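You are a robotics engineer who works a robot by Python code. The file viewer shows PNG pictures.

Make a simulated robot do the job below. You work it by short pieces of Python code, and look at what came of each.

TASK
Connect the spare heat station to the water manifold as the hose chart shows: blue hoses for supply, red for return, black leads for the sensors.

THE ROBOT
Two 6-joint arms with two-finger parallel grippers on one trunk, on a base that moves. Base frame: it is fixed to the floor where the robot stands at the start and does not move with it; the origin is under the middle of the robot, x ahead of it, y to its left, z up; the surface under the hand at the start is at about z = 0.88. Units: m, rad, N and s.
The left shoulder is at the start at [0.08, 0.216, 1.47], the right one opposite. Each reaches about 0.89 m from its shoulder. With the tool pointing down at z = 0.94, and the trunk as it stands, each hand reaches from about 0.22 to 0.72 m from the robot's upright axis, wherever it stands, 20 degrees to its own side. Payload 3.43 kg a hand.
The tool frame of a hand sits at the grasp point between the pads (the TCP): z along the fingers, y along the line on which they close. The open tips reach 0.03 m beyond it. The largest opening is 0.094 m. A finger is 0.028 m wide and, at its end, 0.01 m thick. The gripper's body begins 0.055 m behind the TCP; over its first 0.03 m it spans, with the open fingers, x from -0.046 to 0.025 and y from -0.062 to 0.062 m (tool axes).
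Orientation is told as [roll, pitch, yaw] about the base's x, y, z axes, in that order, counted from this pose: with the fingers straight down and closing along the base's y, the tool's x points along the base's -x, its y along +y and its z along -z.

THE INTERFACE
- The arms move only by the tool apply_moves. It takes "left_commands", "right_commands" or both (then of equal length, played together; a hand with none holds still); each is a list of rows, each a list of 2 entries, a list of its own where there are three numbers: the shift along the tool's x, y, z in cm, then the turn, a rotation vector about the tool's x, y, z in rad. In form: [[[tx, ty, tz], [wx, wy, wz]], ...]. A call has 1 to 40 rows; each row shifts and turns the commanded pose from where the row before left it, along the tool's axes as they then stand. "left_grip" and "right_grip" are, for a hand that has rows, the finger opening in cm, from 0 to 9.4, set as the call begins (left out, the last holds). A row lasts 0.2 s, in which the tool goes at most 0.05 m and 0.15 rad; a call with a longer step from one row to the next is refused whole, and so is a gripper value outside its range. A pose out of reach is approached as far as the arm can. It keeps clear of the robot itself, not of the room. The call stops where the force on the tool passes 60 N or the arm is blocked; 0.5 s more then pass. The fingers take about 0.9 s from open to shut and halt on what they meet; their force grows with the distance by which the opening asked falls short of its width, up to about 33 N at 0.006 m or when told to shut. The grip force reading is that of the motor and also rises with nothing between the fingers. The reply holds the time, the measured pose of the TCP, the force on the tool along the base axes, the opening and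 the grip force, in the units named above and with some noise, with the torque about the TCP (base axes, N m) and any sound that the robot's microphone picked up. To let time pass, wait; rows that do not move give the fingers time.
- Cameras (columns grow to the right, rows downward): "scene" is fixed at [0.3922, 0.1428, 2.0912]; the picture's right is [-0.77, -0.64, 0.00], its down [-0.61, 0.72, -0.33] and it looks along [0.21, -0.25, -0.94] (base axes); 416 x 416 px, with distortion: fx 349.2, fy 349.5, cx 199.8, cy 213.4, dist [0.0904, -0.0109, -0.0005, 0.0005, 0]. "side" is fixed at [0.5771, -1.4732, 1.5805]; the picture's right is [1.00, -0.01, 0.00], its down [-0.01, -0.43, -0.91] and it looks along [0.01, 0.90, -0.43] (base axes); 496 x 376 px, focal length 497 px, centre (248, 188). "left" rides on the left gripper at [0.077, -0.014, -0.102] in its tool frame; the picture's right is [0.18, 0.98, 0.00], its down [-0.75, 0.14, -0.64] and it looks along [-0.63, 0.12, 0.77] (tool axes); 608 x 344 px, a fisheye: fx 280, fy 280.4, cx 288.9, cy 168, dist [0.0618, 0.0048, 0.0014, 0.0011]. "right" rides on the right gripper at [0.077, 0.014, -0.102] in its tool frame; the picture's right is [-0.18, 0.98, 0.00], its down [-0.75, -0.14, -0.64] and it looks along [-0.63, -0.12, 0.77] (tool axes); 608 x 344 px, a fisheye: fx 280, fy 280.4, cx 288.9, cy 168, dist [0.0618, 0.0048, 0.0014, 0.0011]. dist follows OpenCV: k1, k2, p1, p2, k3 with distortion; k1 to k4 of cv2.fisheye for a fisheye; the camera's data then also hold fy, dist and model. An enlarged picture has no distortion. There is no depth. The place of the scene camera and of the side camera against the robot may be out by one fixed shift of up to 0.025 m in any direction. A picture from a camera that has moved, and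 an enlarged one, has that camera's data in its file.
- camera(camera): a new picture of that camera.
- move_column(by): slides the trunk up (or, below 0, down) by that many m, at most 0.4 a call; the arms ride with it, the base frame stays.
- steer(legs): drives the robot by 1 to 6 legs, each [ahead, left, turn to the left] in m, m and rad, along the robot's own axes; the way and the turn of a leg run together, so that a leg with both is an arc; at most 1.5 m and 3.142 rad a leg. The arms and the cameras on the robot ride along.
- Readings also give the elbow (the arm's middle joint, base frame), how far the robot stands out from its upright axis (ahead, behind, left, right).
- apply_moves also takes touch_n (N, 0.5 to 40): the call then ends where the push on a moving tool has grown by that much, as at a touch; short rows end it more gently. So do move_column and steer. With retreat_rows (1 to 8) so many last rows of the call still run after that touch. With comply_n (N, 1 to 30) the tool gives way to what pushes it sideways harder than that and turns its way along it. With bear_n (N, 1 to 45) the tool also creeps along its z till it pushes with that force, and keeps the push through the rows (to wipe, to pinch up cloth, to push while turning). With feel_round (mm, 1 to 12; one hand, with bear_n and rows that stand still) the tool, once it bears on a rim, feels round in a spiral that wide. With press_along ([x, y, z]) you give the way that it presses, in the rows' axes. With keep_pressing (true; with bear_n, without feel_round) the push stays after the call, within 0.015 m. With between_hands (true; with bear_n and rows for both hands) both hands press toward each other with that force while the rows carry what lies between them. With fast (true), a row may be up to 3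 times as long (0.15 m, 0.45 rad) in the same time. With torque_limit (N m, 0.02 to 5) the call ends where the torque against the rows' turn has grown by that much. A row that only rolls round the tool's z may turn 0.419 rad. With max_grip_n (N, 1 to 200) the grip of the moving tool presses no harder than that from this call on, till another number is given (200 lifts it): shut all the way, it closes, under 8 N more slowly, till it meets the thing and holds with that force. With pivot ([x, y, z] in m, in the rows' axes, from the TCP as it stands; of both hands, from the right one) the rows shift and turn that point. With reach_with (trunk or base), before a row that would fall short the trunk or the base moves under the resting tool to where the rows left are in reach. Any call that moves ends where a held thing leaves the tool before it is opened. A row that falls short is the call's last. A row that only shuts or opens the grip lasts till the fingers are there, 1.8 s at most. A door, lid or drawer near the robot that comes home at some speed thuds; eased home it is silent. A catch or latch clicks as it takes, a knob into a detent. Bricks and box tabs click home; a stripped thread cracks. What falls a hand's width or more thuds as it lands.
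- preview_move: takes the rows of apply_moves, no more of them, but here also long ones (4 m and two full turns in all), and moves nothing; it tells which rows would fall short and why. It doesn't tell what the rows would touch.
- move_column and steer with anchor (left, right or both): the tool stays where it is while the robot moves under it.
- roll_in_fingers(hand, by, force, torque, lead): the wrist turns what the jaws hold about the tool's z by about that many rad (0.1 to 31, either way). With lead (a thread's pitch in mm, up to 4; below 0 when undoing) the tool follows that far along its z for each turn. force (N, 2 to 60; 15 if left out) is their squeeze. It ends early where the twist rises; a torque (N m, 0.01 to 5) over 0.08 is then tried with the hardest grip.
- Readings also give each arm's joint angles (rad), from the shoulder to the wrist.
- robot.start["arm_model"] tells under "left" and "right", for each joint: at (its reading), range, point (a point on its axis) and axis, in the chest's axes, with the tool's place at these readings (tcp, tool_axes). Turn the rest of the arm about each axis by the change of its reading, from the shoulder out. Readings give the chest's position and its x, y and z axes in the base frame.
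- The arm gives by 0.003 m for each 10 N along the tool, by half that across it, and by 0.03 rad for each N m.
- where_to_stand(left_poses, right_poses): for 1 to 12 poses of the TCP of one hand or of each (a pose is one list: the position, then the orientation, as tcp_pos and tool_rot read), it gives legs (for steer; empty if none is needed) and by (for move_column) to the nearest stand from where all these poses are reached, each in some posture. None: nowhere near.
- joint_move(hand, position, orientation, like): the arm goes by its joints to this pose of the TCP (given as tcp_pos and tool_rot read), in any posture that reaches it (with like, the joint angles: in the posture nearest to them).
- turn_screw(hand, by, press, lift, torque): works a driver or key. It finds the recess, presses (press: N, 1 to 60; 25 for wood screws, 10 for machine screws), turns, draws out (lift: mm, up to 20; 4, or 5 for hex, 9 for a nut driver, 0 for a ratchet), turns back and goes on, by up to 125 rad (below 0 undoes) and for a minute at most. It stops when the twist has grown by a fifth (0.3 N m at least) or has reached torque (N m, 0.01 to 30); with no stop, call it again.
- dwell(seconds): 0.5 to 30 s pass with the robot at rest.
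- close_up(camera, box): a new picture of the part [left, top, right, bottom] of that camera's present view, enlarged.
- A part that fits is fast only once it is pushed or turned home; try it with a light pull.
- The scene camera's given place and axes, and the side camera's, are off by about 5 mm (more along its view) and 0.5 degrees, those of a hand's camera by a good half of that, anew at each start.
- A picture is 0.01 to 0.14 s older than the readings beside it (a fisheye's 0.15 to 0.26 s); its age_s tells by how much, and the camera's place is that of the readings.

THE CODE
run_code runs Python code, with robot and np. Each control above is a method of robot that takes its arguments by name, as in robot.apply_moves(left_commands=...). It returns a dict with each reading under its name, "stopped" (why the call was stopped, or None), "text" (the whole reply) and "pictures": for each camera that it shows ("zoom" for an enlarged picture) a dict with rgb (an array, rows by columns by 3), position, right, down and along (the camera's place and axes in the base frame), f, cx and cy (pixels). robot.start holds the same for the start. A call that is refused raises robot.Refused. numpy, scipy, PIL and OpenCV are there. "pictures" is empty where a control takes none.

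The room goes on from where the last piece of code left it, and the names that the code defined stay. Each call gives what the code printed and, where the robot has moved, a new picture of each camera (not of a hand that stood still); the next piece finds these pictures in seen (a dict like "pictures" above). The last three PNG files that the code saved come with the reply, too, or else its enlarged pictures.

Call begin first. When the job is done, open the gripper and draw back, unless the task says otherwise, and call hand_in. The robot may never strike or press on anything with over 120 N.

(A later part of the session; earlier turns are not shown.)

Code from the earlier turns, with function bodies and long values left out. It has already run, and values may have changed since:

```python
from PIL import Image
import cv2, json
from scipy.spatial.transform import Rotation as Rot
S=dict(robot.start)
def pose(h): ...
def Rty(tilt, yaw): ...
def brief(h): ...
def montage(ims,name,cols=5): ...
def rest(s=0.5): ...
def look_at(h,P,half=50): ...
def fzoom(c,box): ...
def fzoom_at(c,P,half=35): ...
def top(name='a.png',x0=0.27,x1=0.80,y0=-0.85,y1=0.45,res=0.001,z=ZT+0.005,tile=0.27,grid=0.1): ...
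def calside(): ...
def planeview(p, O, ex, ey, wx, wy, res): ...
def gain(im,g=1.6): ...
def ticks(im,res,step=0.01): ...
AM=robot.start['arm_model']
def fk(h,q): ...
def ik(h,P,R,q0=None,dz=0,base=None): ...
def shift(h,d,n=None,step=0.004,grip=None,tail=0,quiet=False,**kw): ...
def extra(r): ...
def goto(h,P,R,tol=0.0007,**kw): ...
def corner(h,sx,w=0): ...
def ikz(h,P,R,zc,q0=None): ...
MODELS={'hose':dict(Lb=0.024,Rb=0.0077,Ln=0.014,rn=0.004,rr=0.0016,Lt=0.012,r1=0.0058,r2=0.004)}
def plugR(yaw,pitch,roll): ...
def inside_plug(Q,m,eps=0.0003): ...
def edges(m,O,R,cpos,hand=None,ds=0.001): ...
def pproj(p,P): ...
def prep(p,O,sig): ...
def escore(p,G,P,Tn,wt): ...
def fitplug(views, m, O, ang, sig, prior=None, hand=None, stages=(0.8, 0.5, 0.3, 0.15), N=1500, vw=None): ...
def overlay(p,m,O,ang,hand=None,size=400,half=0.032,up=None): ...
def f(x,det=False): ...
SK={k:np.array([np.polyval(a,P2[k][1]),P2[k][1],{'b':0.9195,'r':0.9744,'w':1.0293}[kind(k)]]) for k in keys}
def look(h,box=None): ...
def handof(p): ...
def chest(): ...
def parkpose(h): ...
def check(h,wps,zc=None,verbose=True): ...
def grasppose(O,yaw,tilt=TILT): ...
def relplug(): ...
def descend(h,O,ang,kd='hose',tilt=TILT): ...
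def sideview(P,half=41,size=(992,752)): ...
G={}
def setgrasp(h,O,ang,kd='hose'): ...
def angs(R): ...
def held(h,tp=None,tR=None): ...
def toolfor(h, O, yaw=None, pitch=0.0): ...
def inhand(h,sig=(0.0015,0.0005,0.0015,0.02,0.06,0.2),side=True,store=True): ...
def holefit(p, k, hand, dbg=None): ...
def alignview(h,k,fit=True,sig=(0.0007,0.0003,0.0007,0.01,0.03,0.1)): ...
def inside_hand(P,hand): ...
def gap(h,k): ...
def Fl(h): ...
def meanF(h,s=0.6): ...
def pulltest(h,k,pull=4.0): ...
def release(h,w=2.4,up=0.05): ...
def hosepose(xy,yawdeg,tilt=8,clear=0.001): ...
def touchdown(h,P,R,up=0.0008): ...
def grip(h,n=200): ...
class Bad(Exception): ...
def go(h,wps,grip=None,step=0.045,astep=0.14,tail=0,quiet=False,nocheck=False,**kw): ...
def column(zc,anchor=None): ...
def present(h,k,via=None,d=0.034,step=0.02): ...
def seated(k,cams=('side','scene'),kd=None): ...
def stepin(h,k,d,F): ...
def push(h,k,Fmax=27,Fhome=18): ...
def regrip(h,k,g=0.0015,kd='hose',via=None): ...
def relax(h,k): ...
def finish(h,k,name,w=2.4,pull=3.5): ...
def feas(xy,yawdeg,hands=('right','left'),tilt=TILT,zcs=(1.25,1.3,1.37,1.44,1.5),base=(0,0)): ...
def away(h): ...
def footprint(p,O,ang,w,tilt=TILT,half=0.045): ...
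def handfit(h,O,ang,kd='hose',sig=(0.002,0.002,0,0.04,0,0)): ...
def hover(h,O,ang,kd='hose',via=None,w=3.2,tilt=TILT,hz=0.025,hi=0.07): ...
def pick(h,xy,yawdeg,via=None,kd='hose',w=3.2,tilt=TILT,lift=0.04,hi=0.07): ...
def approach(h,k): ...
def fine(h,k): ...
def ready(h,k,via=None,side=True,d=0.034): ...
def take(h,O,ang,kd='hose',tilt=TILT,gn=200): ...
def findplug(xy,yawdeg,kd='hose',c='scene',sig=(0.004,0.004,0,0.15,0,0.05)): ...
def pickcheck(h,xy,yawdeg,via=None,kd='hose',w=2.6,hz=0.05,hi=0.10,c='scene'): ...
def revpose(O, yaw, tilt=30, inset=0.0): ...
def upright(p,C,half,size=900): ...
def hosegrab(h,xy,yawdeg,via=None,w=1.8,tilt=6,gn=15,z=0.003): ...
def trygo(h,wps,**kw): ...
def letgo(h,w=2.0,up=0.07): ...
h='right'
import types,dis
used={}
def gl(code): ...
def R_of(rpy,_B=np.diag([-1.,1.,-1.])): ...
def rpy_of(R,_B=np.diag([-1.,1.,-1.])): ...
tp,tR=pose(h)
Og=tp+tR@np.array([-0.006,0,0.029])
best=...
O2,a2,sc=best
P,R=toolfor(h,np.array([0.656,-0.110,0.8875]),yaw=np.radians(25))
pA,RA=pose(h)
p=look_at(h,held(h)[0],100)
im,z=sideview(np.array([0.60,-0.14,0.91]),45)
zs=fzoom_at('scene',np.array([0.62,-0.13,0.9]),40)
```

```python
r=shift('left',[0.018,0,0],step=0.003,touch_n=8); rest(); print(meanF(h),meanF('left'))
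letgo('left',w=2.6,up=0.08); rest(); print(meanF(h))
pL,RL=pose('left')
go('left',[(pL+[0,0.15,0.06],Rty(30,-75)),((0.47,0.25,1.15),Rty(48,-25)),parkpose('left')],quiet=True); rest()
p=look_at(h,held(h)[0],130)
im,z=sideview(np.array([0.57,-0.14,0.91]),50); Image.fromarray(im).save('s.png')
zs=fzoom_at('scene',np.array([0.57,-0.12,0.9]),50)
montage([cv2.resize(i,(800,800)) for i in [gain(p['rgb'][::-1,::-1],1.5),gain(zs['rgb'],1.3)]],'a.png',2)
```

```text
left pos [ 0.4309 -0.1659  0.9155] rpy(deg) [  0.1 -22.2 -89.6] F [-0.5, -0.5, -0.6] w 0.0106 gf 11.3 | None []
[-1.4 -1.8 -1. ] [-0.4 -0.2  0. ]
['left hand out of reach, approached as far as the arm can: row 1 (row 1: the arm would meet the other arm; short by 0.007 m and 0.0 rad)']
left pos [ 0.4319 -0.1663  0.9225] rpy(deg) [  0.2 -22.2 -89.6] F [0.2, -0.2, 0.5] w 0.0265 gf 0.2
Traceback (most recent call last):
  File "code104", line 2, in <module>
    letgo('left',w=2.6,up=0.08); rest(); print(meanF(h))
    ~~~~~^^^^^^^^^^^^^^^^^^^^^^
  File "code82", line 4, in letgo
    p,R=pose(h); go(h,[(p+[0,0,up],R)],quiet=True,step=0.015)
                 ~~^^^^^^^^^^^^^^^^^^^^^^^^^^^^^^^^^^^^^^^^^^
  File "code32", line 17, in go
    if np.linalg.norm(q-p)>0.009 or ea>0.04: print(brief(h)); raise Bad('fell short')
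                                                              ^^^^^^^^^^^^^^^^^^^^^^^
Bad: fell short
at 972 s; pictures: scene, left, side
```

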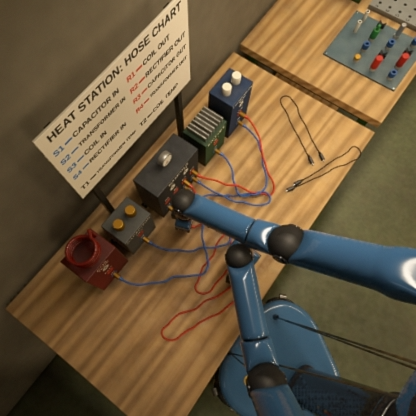

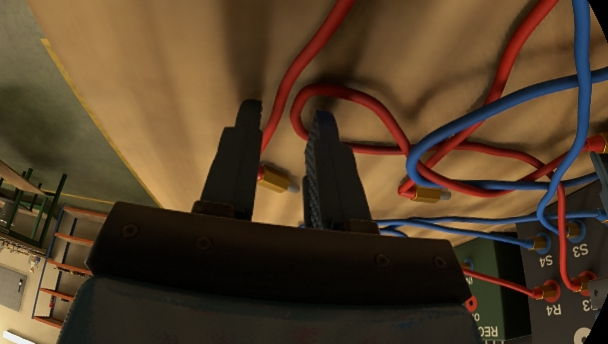

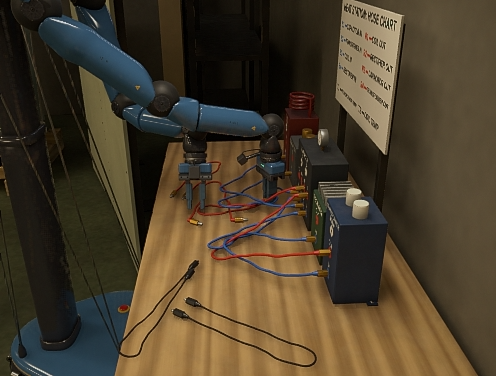

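```python
pL,RL=pose('left')
go('left',[(pL+[0,0.008,0.010],Rty(28,-90)),(pL+[0,0.05,0.04],Rty(32,-88))],step=0.008,astep=0.04,touch_n=8); rest()
go('left',[(pL+[0,0.17,0.12],Rty(32,-75)),((0.47,0.25,1.15),Rty(48,-25)),parkpose('left')],quiet=True); rest(); print(meanF(h))
p=look_at(h,held(h)[0],130)
im,z=sideview(np.array([0.57,-0.14,0.91]),50); Image.fromarray(im).save('s.png')
zs=fzoom_at('scene',np.array([0.57,-0.12,0.9]),50)
montage([cv2.resize(i,(800,800)) for i in [gain(p['rgb'][::-1,::-1],1.5),gain(zs['rgb'],1.3)]],'a.png',2)
```

```text
left pos [ 0.4316 -0.1155  0.9638] rpy(deg) [ -0.1 -31.9 -88.2] F [0.4, -0.1, -0.4] w 0.0265 gf 0.0 | err mm [-0.3  0.8  1.3]
[-1.4 -2.7 -0.9]
at 981 s; pictures: scene, left, side, s.png, a.png
```

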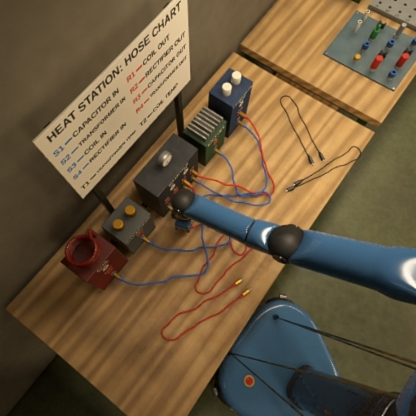

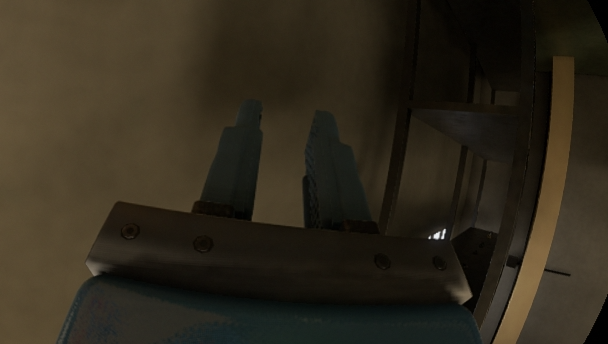

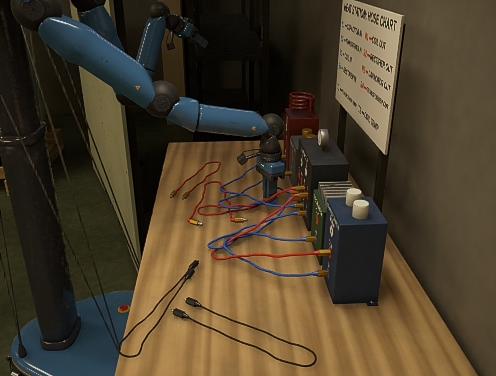

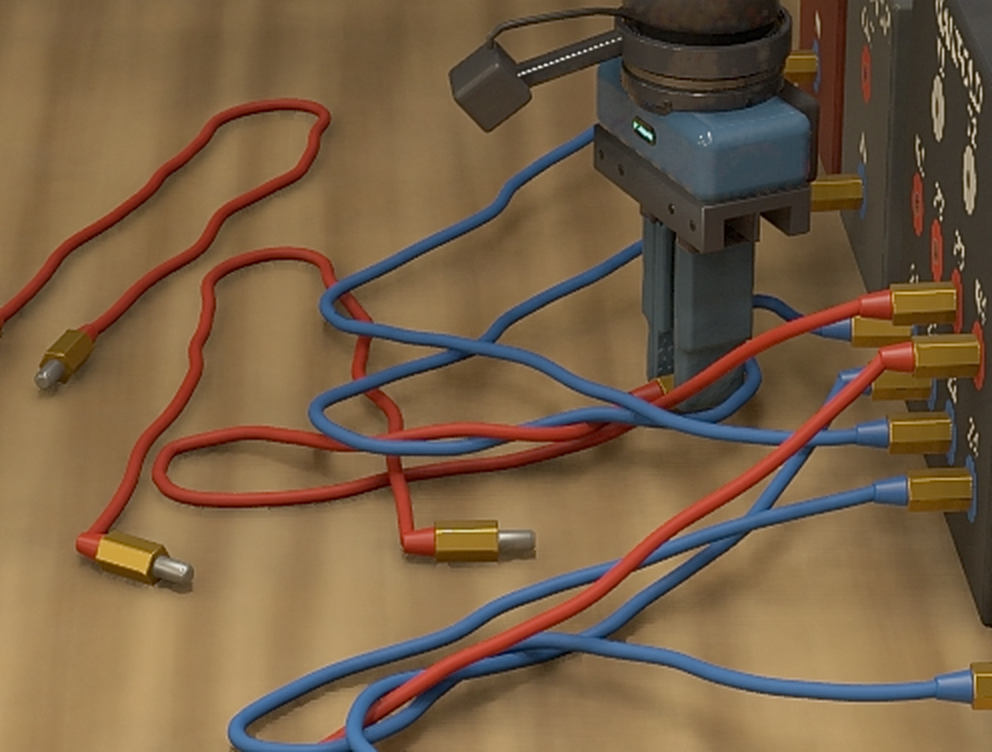

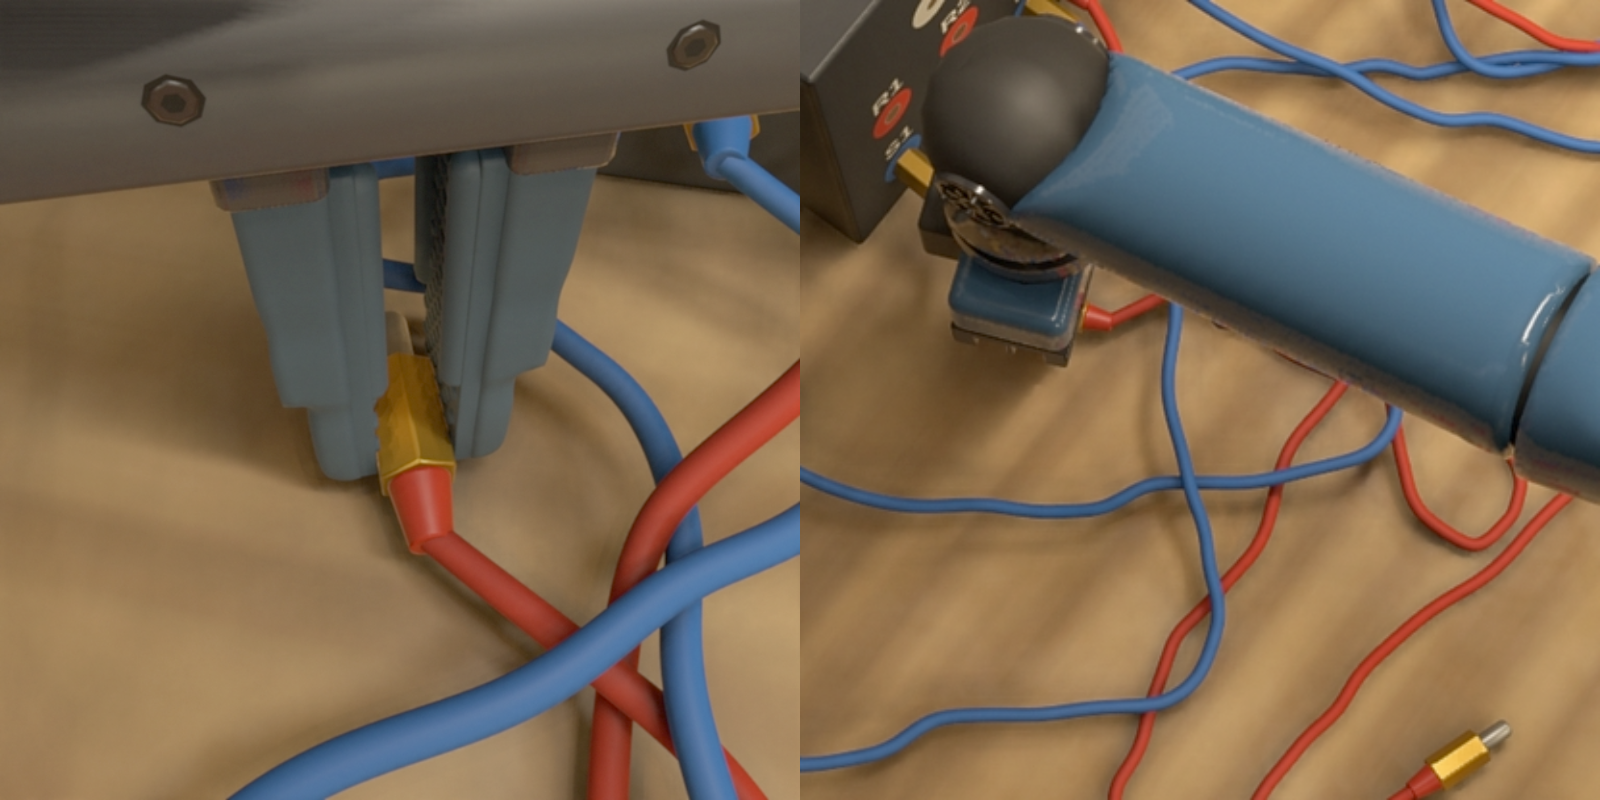

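```python
grip(h,200)
for tgt,yw in (((0.655,-0.085,0.895),35),((0.655,-0.06,0.905),42),((0.655,-0.035,0.925),48)):
    P,R=toolfor(h,np.array(tgt),yaw=np.radians(yw))
    trygo(h,[(P,R)],step=0.005,astep=0.05,touch_n=6,quiet=True); rest(); F=meanF(h); print(held(h)[0].round(4),F,S['right_width'])
    if np.linalg.norm(F)>7: break
p=look_at(h,held(h)[0],130)
im,z=sideview(np.array([0.57,-0.12,0.91]),50); Image.fromarray(im).save('s.png')
zs=fzoom_at('scene',np.array([0.57,-0.10,0.9]),50)
montage([cv2.resize(i,(800,800)) for i in [gain(p['rgb'][::-1,::-1],1.5),gain(zs['rgb'],1.3)]],'a.png',2)
```

```text
right pos [ 0.6515 -0.1133  0.9193] rpy(deg) [-0.1  0.3 25.2] F [-1.5, -2.6, -0.3] w 0.0127 gf 33.0
[ 0.6543 -0.0852  0.8951] [-0.8 -2.6 -1.9] 0.0127
[ 0.6558 -0.0584  0.9046] [-0.2 -1.3 -0.5] 0.0127
[ 0.6536 -0.0349  0.9243] [ 0.2 -0.8 -1. ] 0.0127
at 991 s; pictures: scene, right, side, s.png, a.png
```

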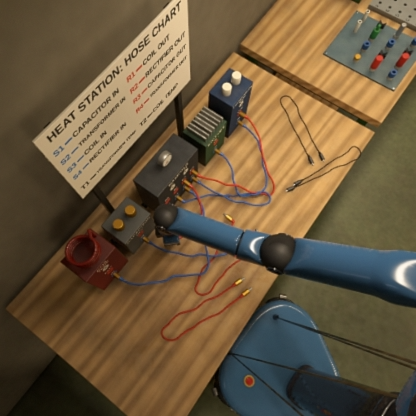

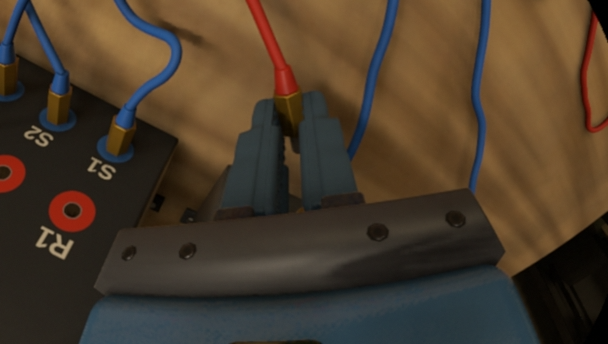

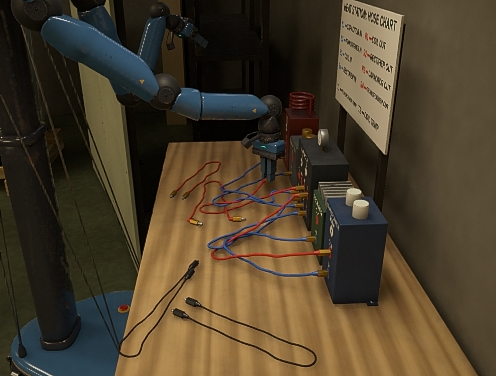

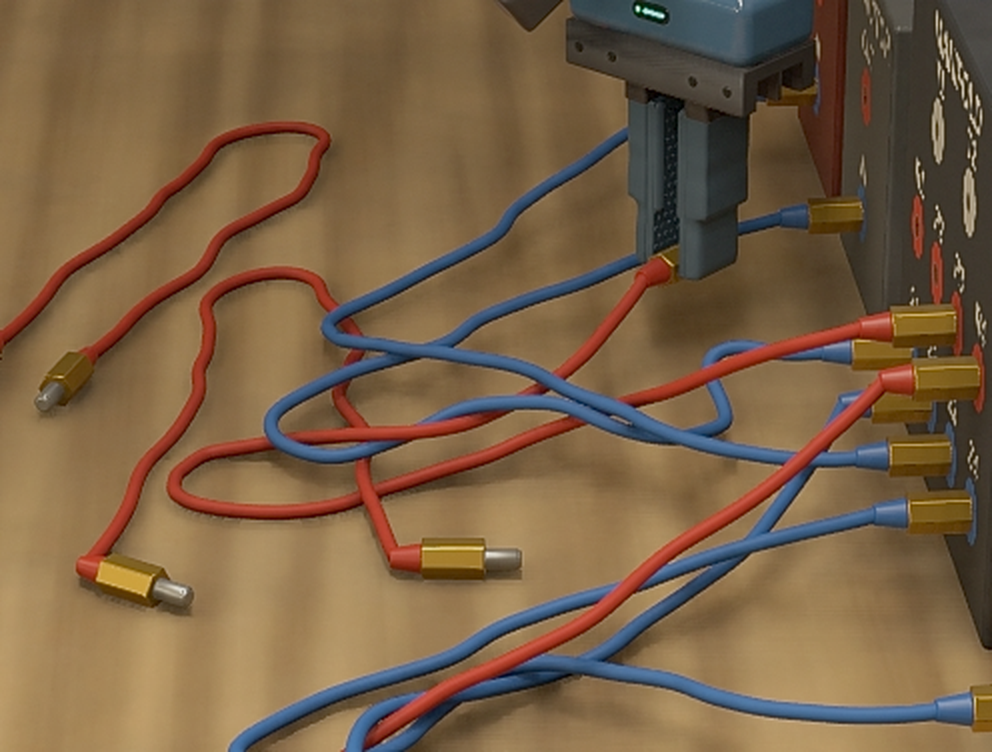

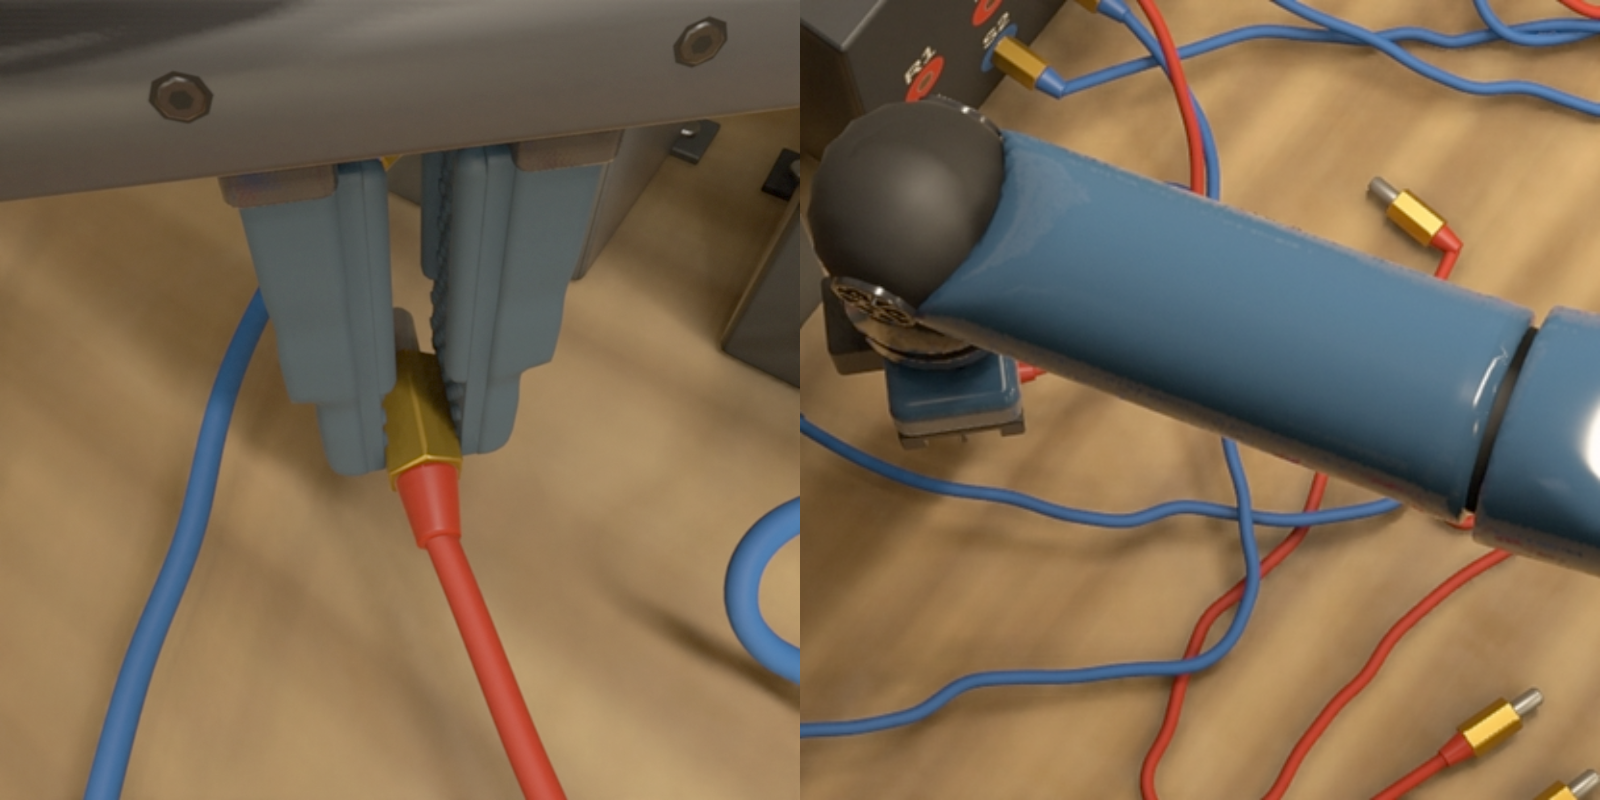

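```python
P,R=toolfor(h,np.array([0.657,-0.058,0.8876]),yaw=np.radians(35))
go(h,[(P+[0,0,0.005],R)],step=0.008,astep=0.05,quiet=True); rest(); print(meanF(h))
r=shift(h,[0,0,-0.008],step=0.001,touch_n=3); rest()
shift(h,[0,0,0.0006],n=1,quiet=True)
Oh,ah=held(h)
shift(h,[0,0,0],n=1,grip=2.6,tail=3,quiet=True); G.pop(h); rest(1.0)
p=look_at(h,Oh,90)
Oh[2]=0.8865
best=None
for ro in (0,np.pi/6):
    r=fitplug([p],MODELS['hose'],Oh,(ah[0],0,ro),(0.004,0.004,0.0003,0.12,0.02,0.1),hand=handof(p),stages=(1.0,0.6,0.3,0.15),N=2500)
    print(r[0],np.degrees(r[1]).round(1),round(r[2],2),((r[0]-Oh)*1000).round(1))
    if best is None or r[2]>best[2]: best=r
O,ang,sc=best
montage([cv2.resize(i,(700,700)) for i in [gain(p['rgb'][::-1,::-1],1.5),overlay(p,MODELS['hose'],O,ang,handof(p))]],'a.png',2)
```

```text
[-0.3 -0.3  0.1]
right pos [ 0.6536 -0.06    0.9151] rpy(deg) [-0.2 -0.1 35.1] F [0.4, -0.4, 2.0] w 0.0127 gf 32.6 | stopped in row 8 (right hand): the force on the tool changed by as much as was asked; the commanded pose now lies on the row's line, as far along as the tool got ["stopped in row 8 (right hand): the force on the tool changed by as much as was asked; the commanded pose now lies on the row's line, as far along as the tool got"]
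[ 0.6533 -0.0595  0.886 ] [57.5 -1.4 -5.1] 0.71 [-4.7 -2.1 -0.5]
[ 0.6532 -0.0596  0.8863] [57.4 -0.9 25.8] 0.62 [-4.9 -2.2 -0.2]
at 999 s; pictures: scene, right, side, a.png
```

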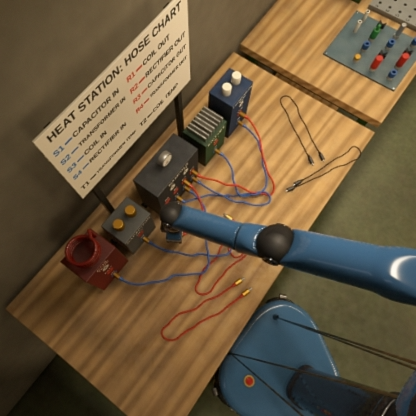

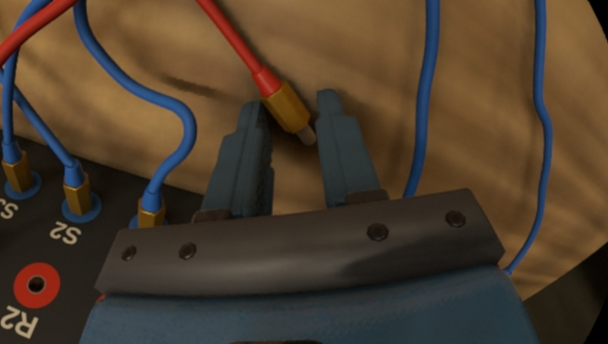

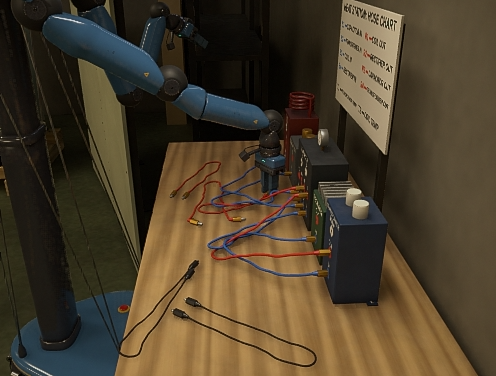

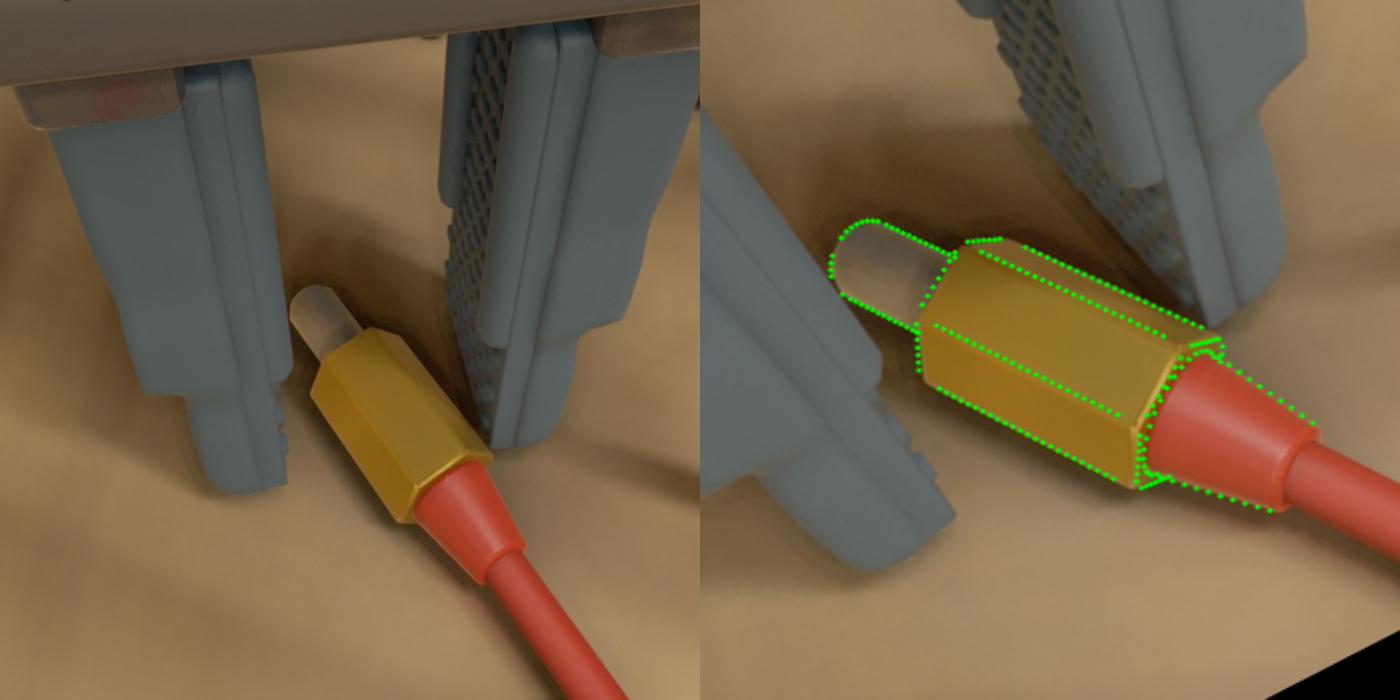

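```python
P,R=grasppose(O,np.radians(55),25.)
go(h,[(P+[0,0,0.004],R)],step=0.004,astep=0.06,touch_n=5); rest()
O,ang,im1,p=handfit(h,O,(ang[0],0,0),sig=(0.004,0.004,0,0.15,0,0.1))
montage([cv2.resize(i,(700,700)) for i in [im1]],'a.png',2)
```

```text
right pos [ 0.6396 -0.0798  0.9206] rpy(deg) [  0.2 -25.   54.9] F [0.8, 0.4, -1.2] w 0.0266 gf 0.1 | err mm [1.2 1.  3.1]
hand fit [ 0.6548 -0.0615  0.886 ] [59.2  0.   0.4] score 0.71 moved [ 1.4 -2.   0. ]
at 1002 s; pictures: scene, right, side, a.png
```

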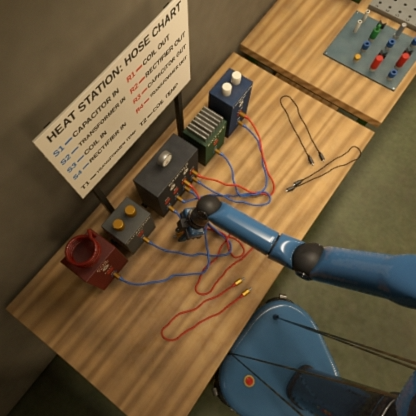

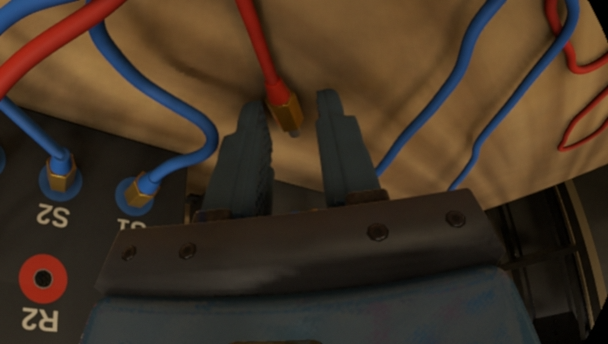

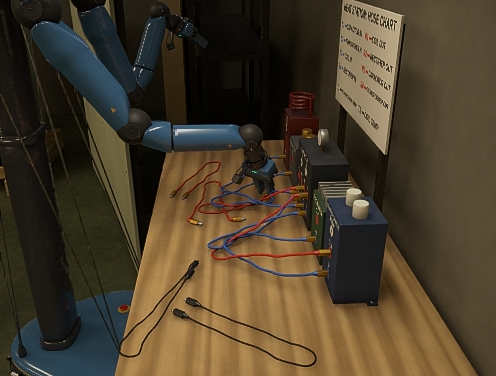

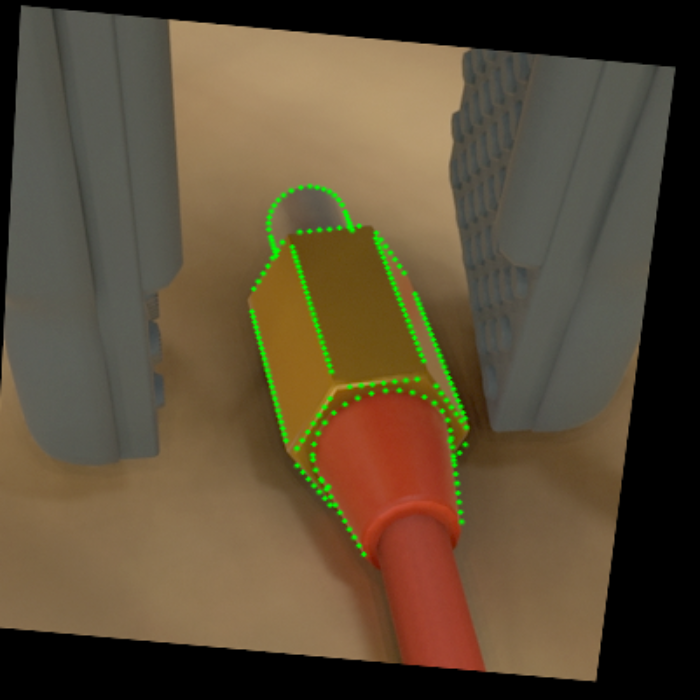

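```python
im2=take(h,O,ang)
shift(h,[0,0,0.04],step=0.01,quiet=True); rest()
column(1.39,anchor='right'); rest()
P,R=toolfor(h,np.array([0.66,-0.03,0.965]),yaw=np.radians(25))
go(h,[(P,R)],step=0.01,astep=0.07,touch_n=8); rest(); print(meanF(h))
ims=ready(h,'capO'); print(meanF(h))
montage([cv2.resize(im2,(400,400))]+ims,'a.png',3)
im,z=sideview(np.array([0.60,-0.08,0.93]),55); Image.fromarray(im).save('s.png')
```

```text
touch z-P -0.5 mm [-2.9, 1.3, 0.4]
hand fit [ 0.6539 -0.0617  0.886 ] [59.1  0.   0.4] score 0.70 moved [-0.9 -0.3  0. ]
dz 0.3; to go along -1.1, left -0.9 mm; yaw off -0.1
right pos [ 0.6418 -0.0843  0.9138] rpy(deg) [ -0.2 -24.8  59.3] F [1.9, 0.2, 3.0] w 0.0147 gf 33.7
grasp O tool [-11.6   0.   35.9]
chest 1.3893 None []
right pos [ 0.6378 -0.0417  0.9931] rpy(deg) [  0.4 -25.2  25.2] F [-0.4, -0.4, -0.7] w 0.0147 gf 33.1 | err mm [ 1.  -0.9  0.3]
[-0.  -0.1 -0.8]
right pos [0.6709 0.0178 1.0026] rpy(deg) [ -0.3 -24.5   3.7] F [-0.5, -0.1, -1.2] w 0.0147 gf 33.1
guess score 0.00 O tool [-11.6   0.   35.9] tip tool [-24.3   0.   41.8] ang [ 3.5 -0.3  0.1] tip [0.7103 0.0208 0.9747]
hand score 0.72 O tool [-11.9   0.3  37.1] tip tool [-24.7   0.4  42.8] ang [3.8 0.3 1.1] tip [0.711  0.0212 0.9739]
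side score 0.74 O tool [-11.8   0.3  36.3] tip tool [-24.5   0.4  42. ] ang [3.8 0.3 1.5] tip [0.7105 0.0212 0.9746]
front face ahead of TCP 26.2 mm
 hole score 0.80 vis 0.29 off map (left 1.7, up -0.7); tip->hole: ahead 19.1 left 0.7 up -0.2 mm; yaw 0.8 pitch 0.3
 hole score 0.83 vis 0.26 off map (left 1.1, up -1.6); tip->hole: ahead 5.3 left -0.6 up -0.5 mm; yaw 0.5 pitch 0.5
[-0.8  0.  -1. ]
at 1021 s; pictures: scene, right, left, side, a.png, s.png
```

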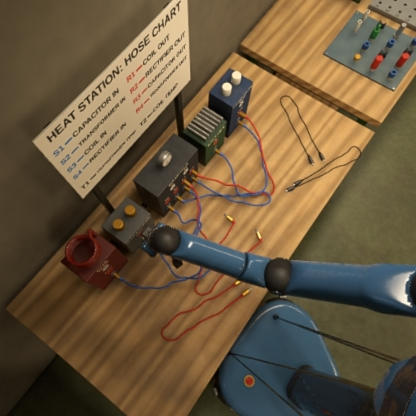

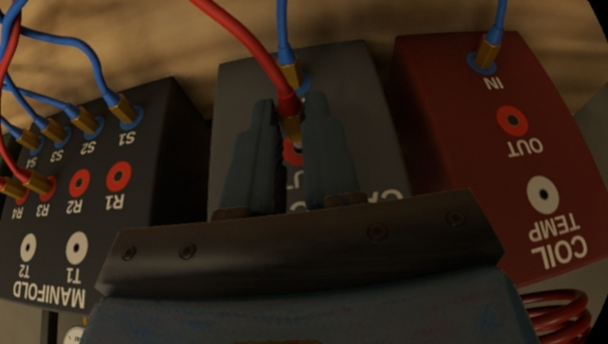

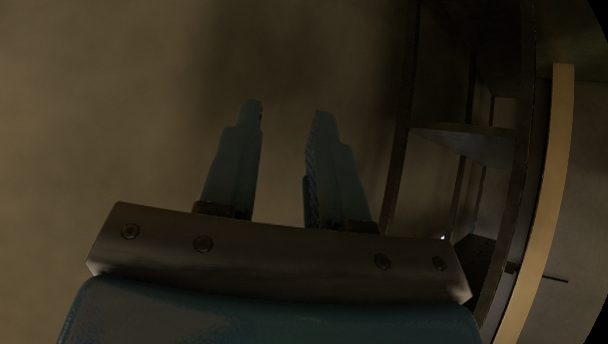

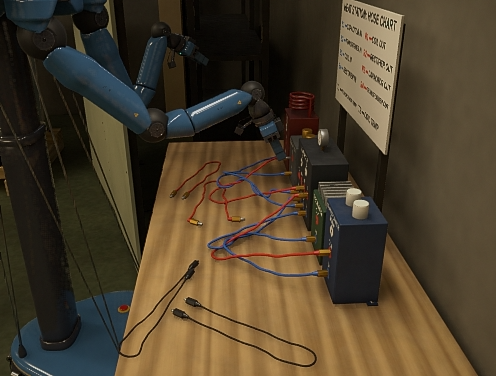

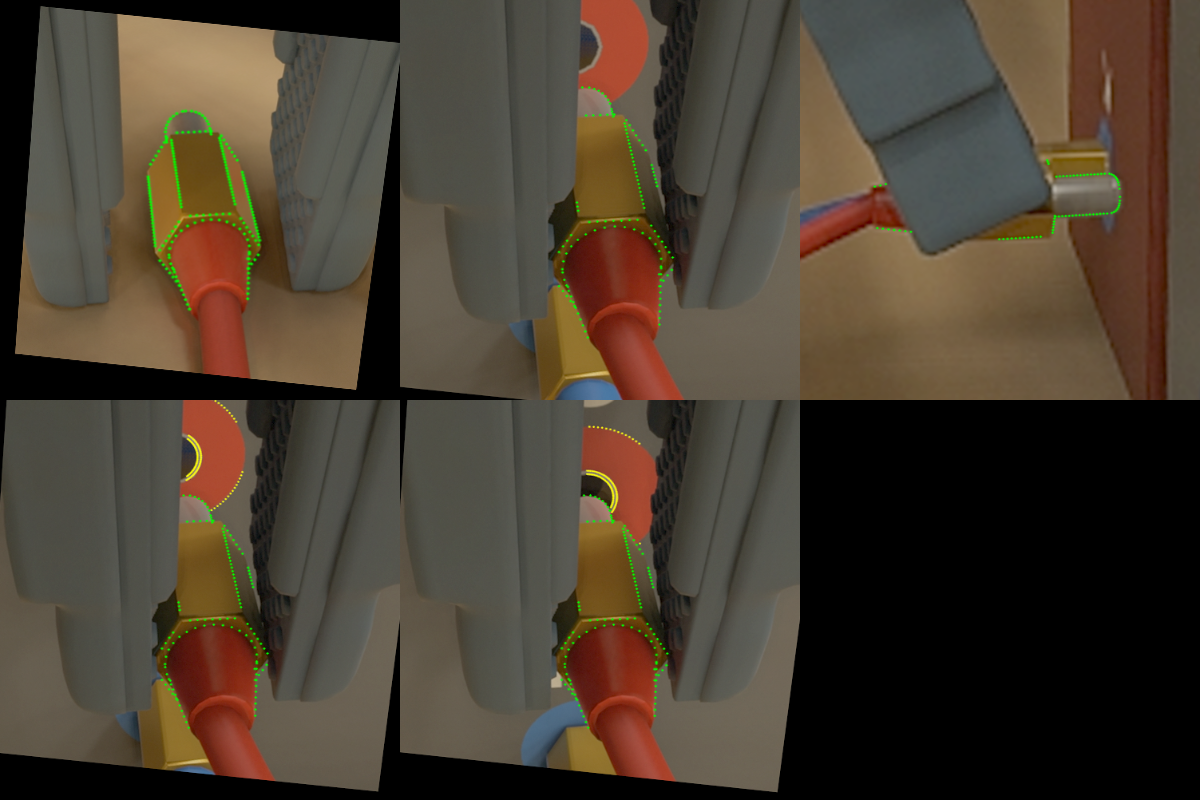

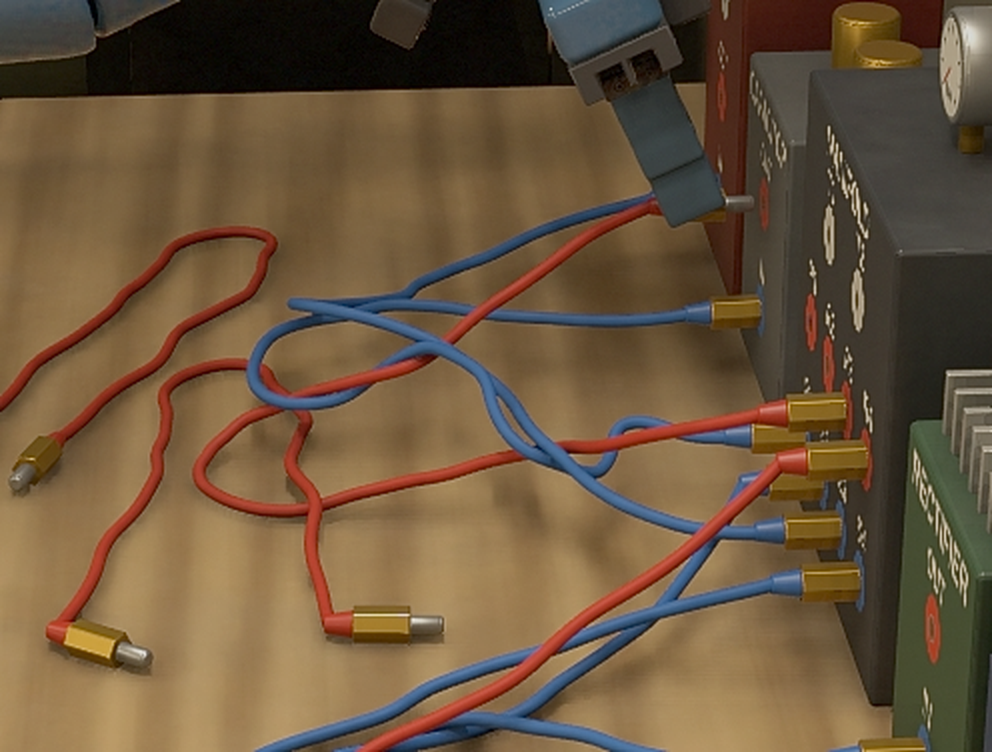

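```python
im=finish(h,'capO','red R3')
away(h)
ims=seated('capO')
for k in ('S1','S2','S3','S4','R3','capI','coiI'): seated(k)
montage([im]+[cv2.resize(i,(400,400)) for i in ims],'a.png',3)
top('t.png',0.28,0.80,-0.85,0.30)
```

```text
in: gap 9.6 [-6.2 -1.3  0.7] 
  push: gap 7.0 [-5.7 -0.8 -0.8] 
  push: gap 5.5 [-9.6 -2.7 -0.5] 
  push: gap 4.1 [-13.5  -1.    0.2] 
  push: gap 2.0 [-12.   -0.9  -0.5] ['heard: snap']
  push: gap -0.0 [-11.4  -0.6   0.8] 
  push: gap 0.4 [-14.8  -1.3  -0.6] 
  push: gap 0.4 [-18.   -1.   -1.1] 
  push: gap 0.4 [-21.2  -1.   -0.3] 
  pull: gap 0.4 [-10.   -0.7  -0.9]
  pull: gap -1.5 [-3.8 -1.1 -1.2]
  pull: gap -1.5 [ 2.9  0.  -1.6]
  relaxed: gap -1.4 [ 1.4 -0.1  1. ]
right pos [0.674  0.019  1.0521] rpy(deg) [  0.  -24.7   3.5] F [0.9, 0.5, -0.2] w 0.0235 gf 0.1 | err mm [0.2 0.3 0.7]
capO side gap 0.2 pitch -0.4 sc 0.50 | scene gap 0.5 pitch 0.6 sc 0.57
S1 side gap 0.8 pitch -2.0 sc 0.63 | scene gap 0.8 pitch 0.0 sc 0.63
S2 side gap 0.4 pitch 2.2 sc 0.50 | scene gap 0.6 pitch -0.7 sc 0.61
S3 side gap 0.2 pitch 0.4 sc 0.56 | scene gap 0.2 pitch 1.1 sc 0.59
S4 side gap 0.2 pitch 0.0 sc 0.56 | scene gap 0.2 pitch 1.6 sc 0.58
R3 side gap 1.2 pitch -2.6 sc 0.55 | scene gap 0.8 pitch -0.4 sc 0.55
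capI side gap 0.8 pitch 0.7 sc 0.56 | scene gap 0.9 pitch -0.8 sc 0.55
coiI side gap 1.4 pitch -1.4 sc 0.55 | scene gap 1.4 pitch -2.9 sc 0.63
at 1049 s; pictures: scene, right, side, a.png, t.png
```

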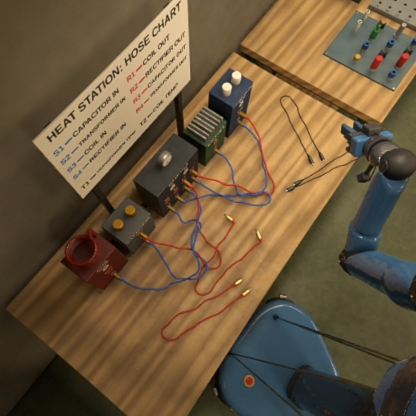

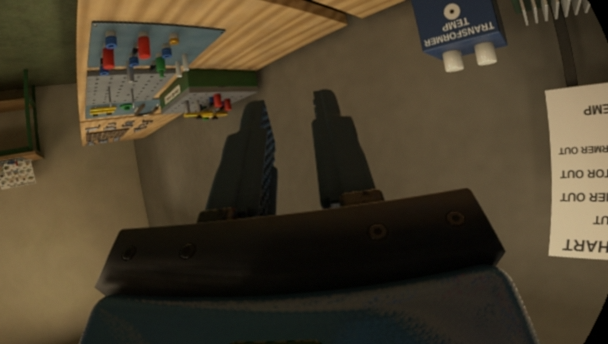

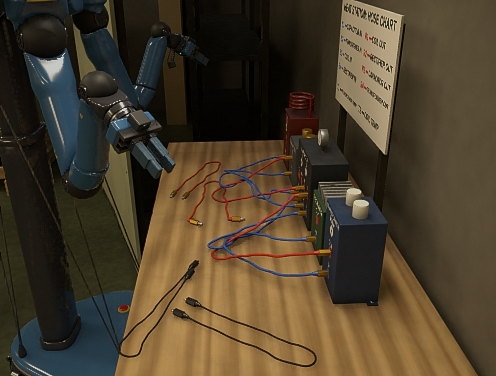

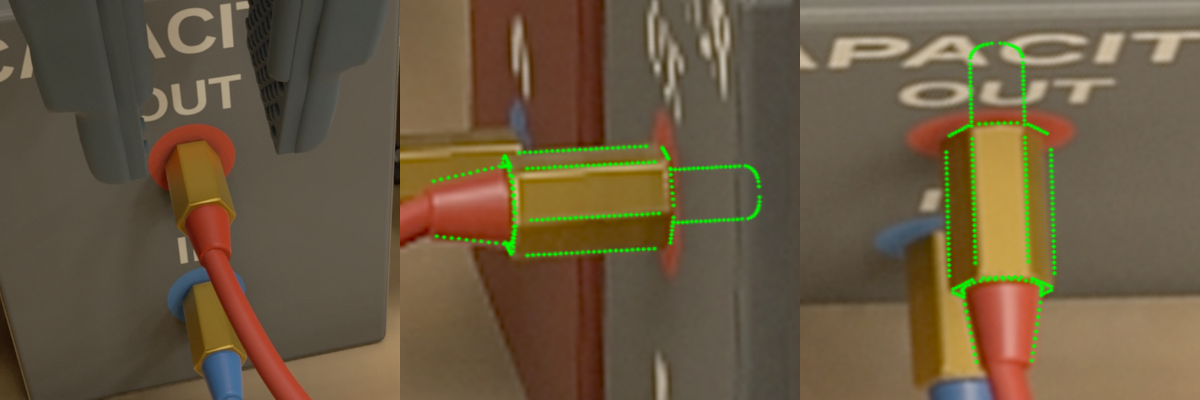

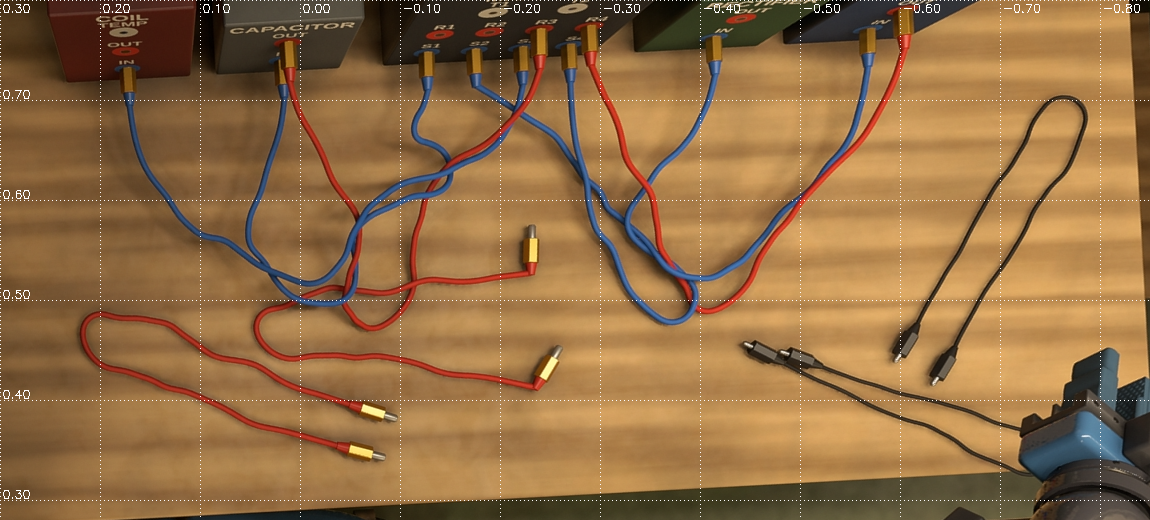

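```python
feas((0.553,-0.23),0)
feas((0.437,-0.248),-30)
feas((0.387,-0.073),-105)
feas((0.35,-0.06),-105)
for tl_ in (15,35,40):
    print(tl_); feas((0.387,-0.073),-105,hands=('right',),tilt=tl_,zcs=(1.37,1.44,1.5,1.55))
for k in ('R1','R2','recO','coiO','T1','T2','traT','coiT'):
    for hh in ('right','left'):
        out=[]; sg=1 if hh=='left' else -1
        for zc in (1.2,1.25,1.3,1.37,1.44,1.5):
            Rr=Rty(25,3); Pp=SK[k]-Rr@np.array([-0.0138,0,0.0368])
            q0=np.array(AM[hh]['at']); az=np.arctan2(Pp[1]-sg*0.216,Pp[0]-0.08); q0[0]=az*sg; q0[1]=0.4; q0[3]=1.4; q0[5]=-1.6; q0[6]=(0.05-az)*sg
            q,e,mg,j,el=ikz(hh,Pp,Rr,zc,q0=q0); out.append('%.2f:%.2f'%(zc,-9 if e>0.001 else min(mg,q[3]-0.3)))
        print(k,hh,' '.join(out))
```

```text
right (0.553, -0.23) 0 1.25:0.11/-0.08 1.30:0.26/0.08 1.37:0.48/0.29 1.44:0.70/0.51 1.50:0.89/0.70
left (0.553, -0.23) 0 1.25:0.34/0.21 1.30:0.46/0.31 1.37:0.63/0.48 1.44:0.26/0.59 1.50:-9.00/0.26
right (0.437, -0.248) -30 1.25:-0.02/-0.25 1.30:0.16/-0.06 1.37:0.39/0.20 1.44:0.58/0.42 1.50:0.78/0.58
left (0.437, -0.248) -30 1.25:0.24/0.10 1.30:0.37/0.22 1.37:0.57/0.40 1.44:0.78/0.59 1.50:0.67/0.78
right (0.387, -0.073) -105 1.25:-0.57/-0.71 1.30:-0.44/-0.59 1.37:-0.24/-0.41 1.44:-0.04/-0.22 1.50:0.14/-0.04
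left (0.387, -0.073) -105 1.25:-0.13/-0.29 1.30:0.00/-0.16 1.37:0.19/0.03 1.44:0.39/0.22 1.50:0.56/0.39
right (0.35, -0.06) -105 1.25:-0.62/-0.77 1.30:-0.48/-0.65 1.37:-0.29/-0.46 1.44:-0.08/-0.26 1.50:0.10/-0.08
left (0.35, -0.06) -105 1.25:-0.16/-0.33 1.30:-0.02/-0.19 1.37:0.18/0.01 1.44:0.38/0.21 1.50:0.56/0.38
15
right (0.387, -0.073) -105 1.37:-0.17/-0.35 1.44:0.04/-0.14 1.50:0.23/0.04 1.55:0.39/0.19
35
right (0.387, -0.073) -105 1.37:-0.30/-0.45 1.44:-0.11/-0.27 1.50:0.08/-0.11 1.55:0.26/0.05
40
right (0.387, -0.073) -105 1.37:-0.32/-0.47 1.44:-0.13/-0.30 1.50:0.06/-0.13 1.55:0.26/0.03
R1 right 1.20:0.10 1.25:0.19 1.30:0.30 1.37:0.48 1.44:0.67 1.50:0.69
R1 left 1.20:0.33 1.25:0.42 1.30:0.53 1.37:0.36 1.44:-9.00 1.50:-9.00
R2 right 1.20:0.09 1.25:0.19 1.30:0.30 1.37:0.47 1.44:0.66 1.50:0.71
R2 left 1.20:0.33 1.25:0.28 1.30:0.16 1.37:-9.00 1.44:-9.00 1.50:-9.00
recO right 1.20:0.18 1.25:0.28 1.30:0.38 1.37:0.55 1.44:0.63 1.50:0.36
recO left 1.20:-9.00 1.25:-9.00 1.30:-9.00 1.37:-9.00 1.44:-9.00 1.50:-9.00
coiO right 1.20:0.38 1.25:0.47 1.30:0.44 1.37:0.22 1.44:-9.00 1.50:-9.00
coiO left 1.20:0.04 1.25:0.14 1.30:0.26 1.37:0.43 1.44:0.62 1.50:0.80
T1 right 1.20:-0.01 1.25:0.08 1.30:0.18 1.37:0.34 1.44:0.51 1.50:0.68
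T1 left 1.20:0.35 1.25:0.42 1.30:0.39 1.37:0.25 1.44:-9.00 1.50:-9.00
T2 right 1.20:-0.00 1.25:0.08 1.30:0.18 1.37:0.34 1.44:0.51 1.50:0.68
T2 left 1.20:-9.00 1.25:-9.00 1.30:-9.00 1.37:-9.00 1.44:-9.00 1.50:-9.00
traT right 1.20:0.35 1.25:0.41 1.30:0.43 1.37:0.30 1.44:-9.00 1.50:-9.00
traT left 1.20:-9.00 1.25:-9.00 1.30:-9.00 1.37:-9.00 1.44:-9.00 1.50:-9.00
coiT right 1.20:0.31 1.25:0.37 1.30:0.46 1.37:0.41 1.44:0.12 1.50:-9.00
coiT left 1.20:-0.06 1.25:0.03 1.30:0.13 1.37:0.29 1.44:0.47 1.50:0.64
at 1049 s; pictures: none, as the robot has not moved
```

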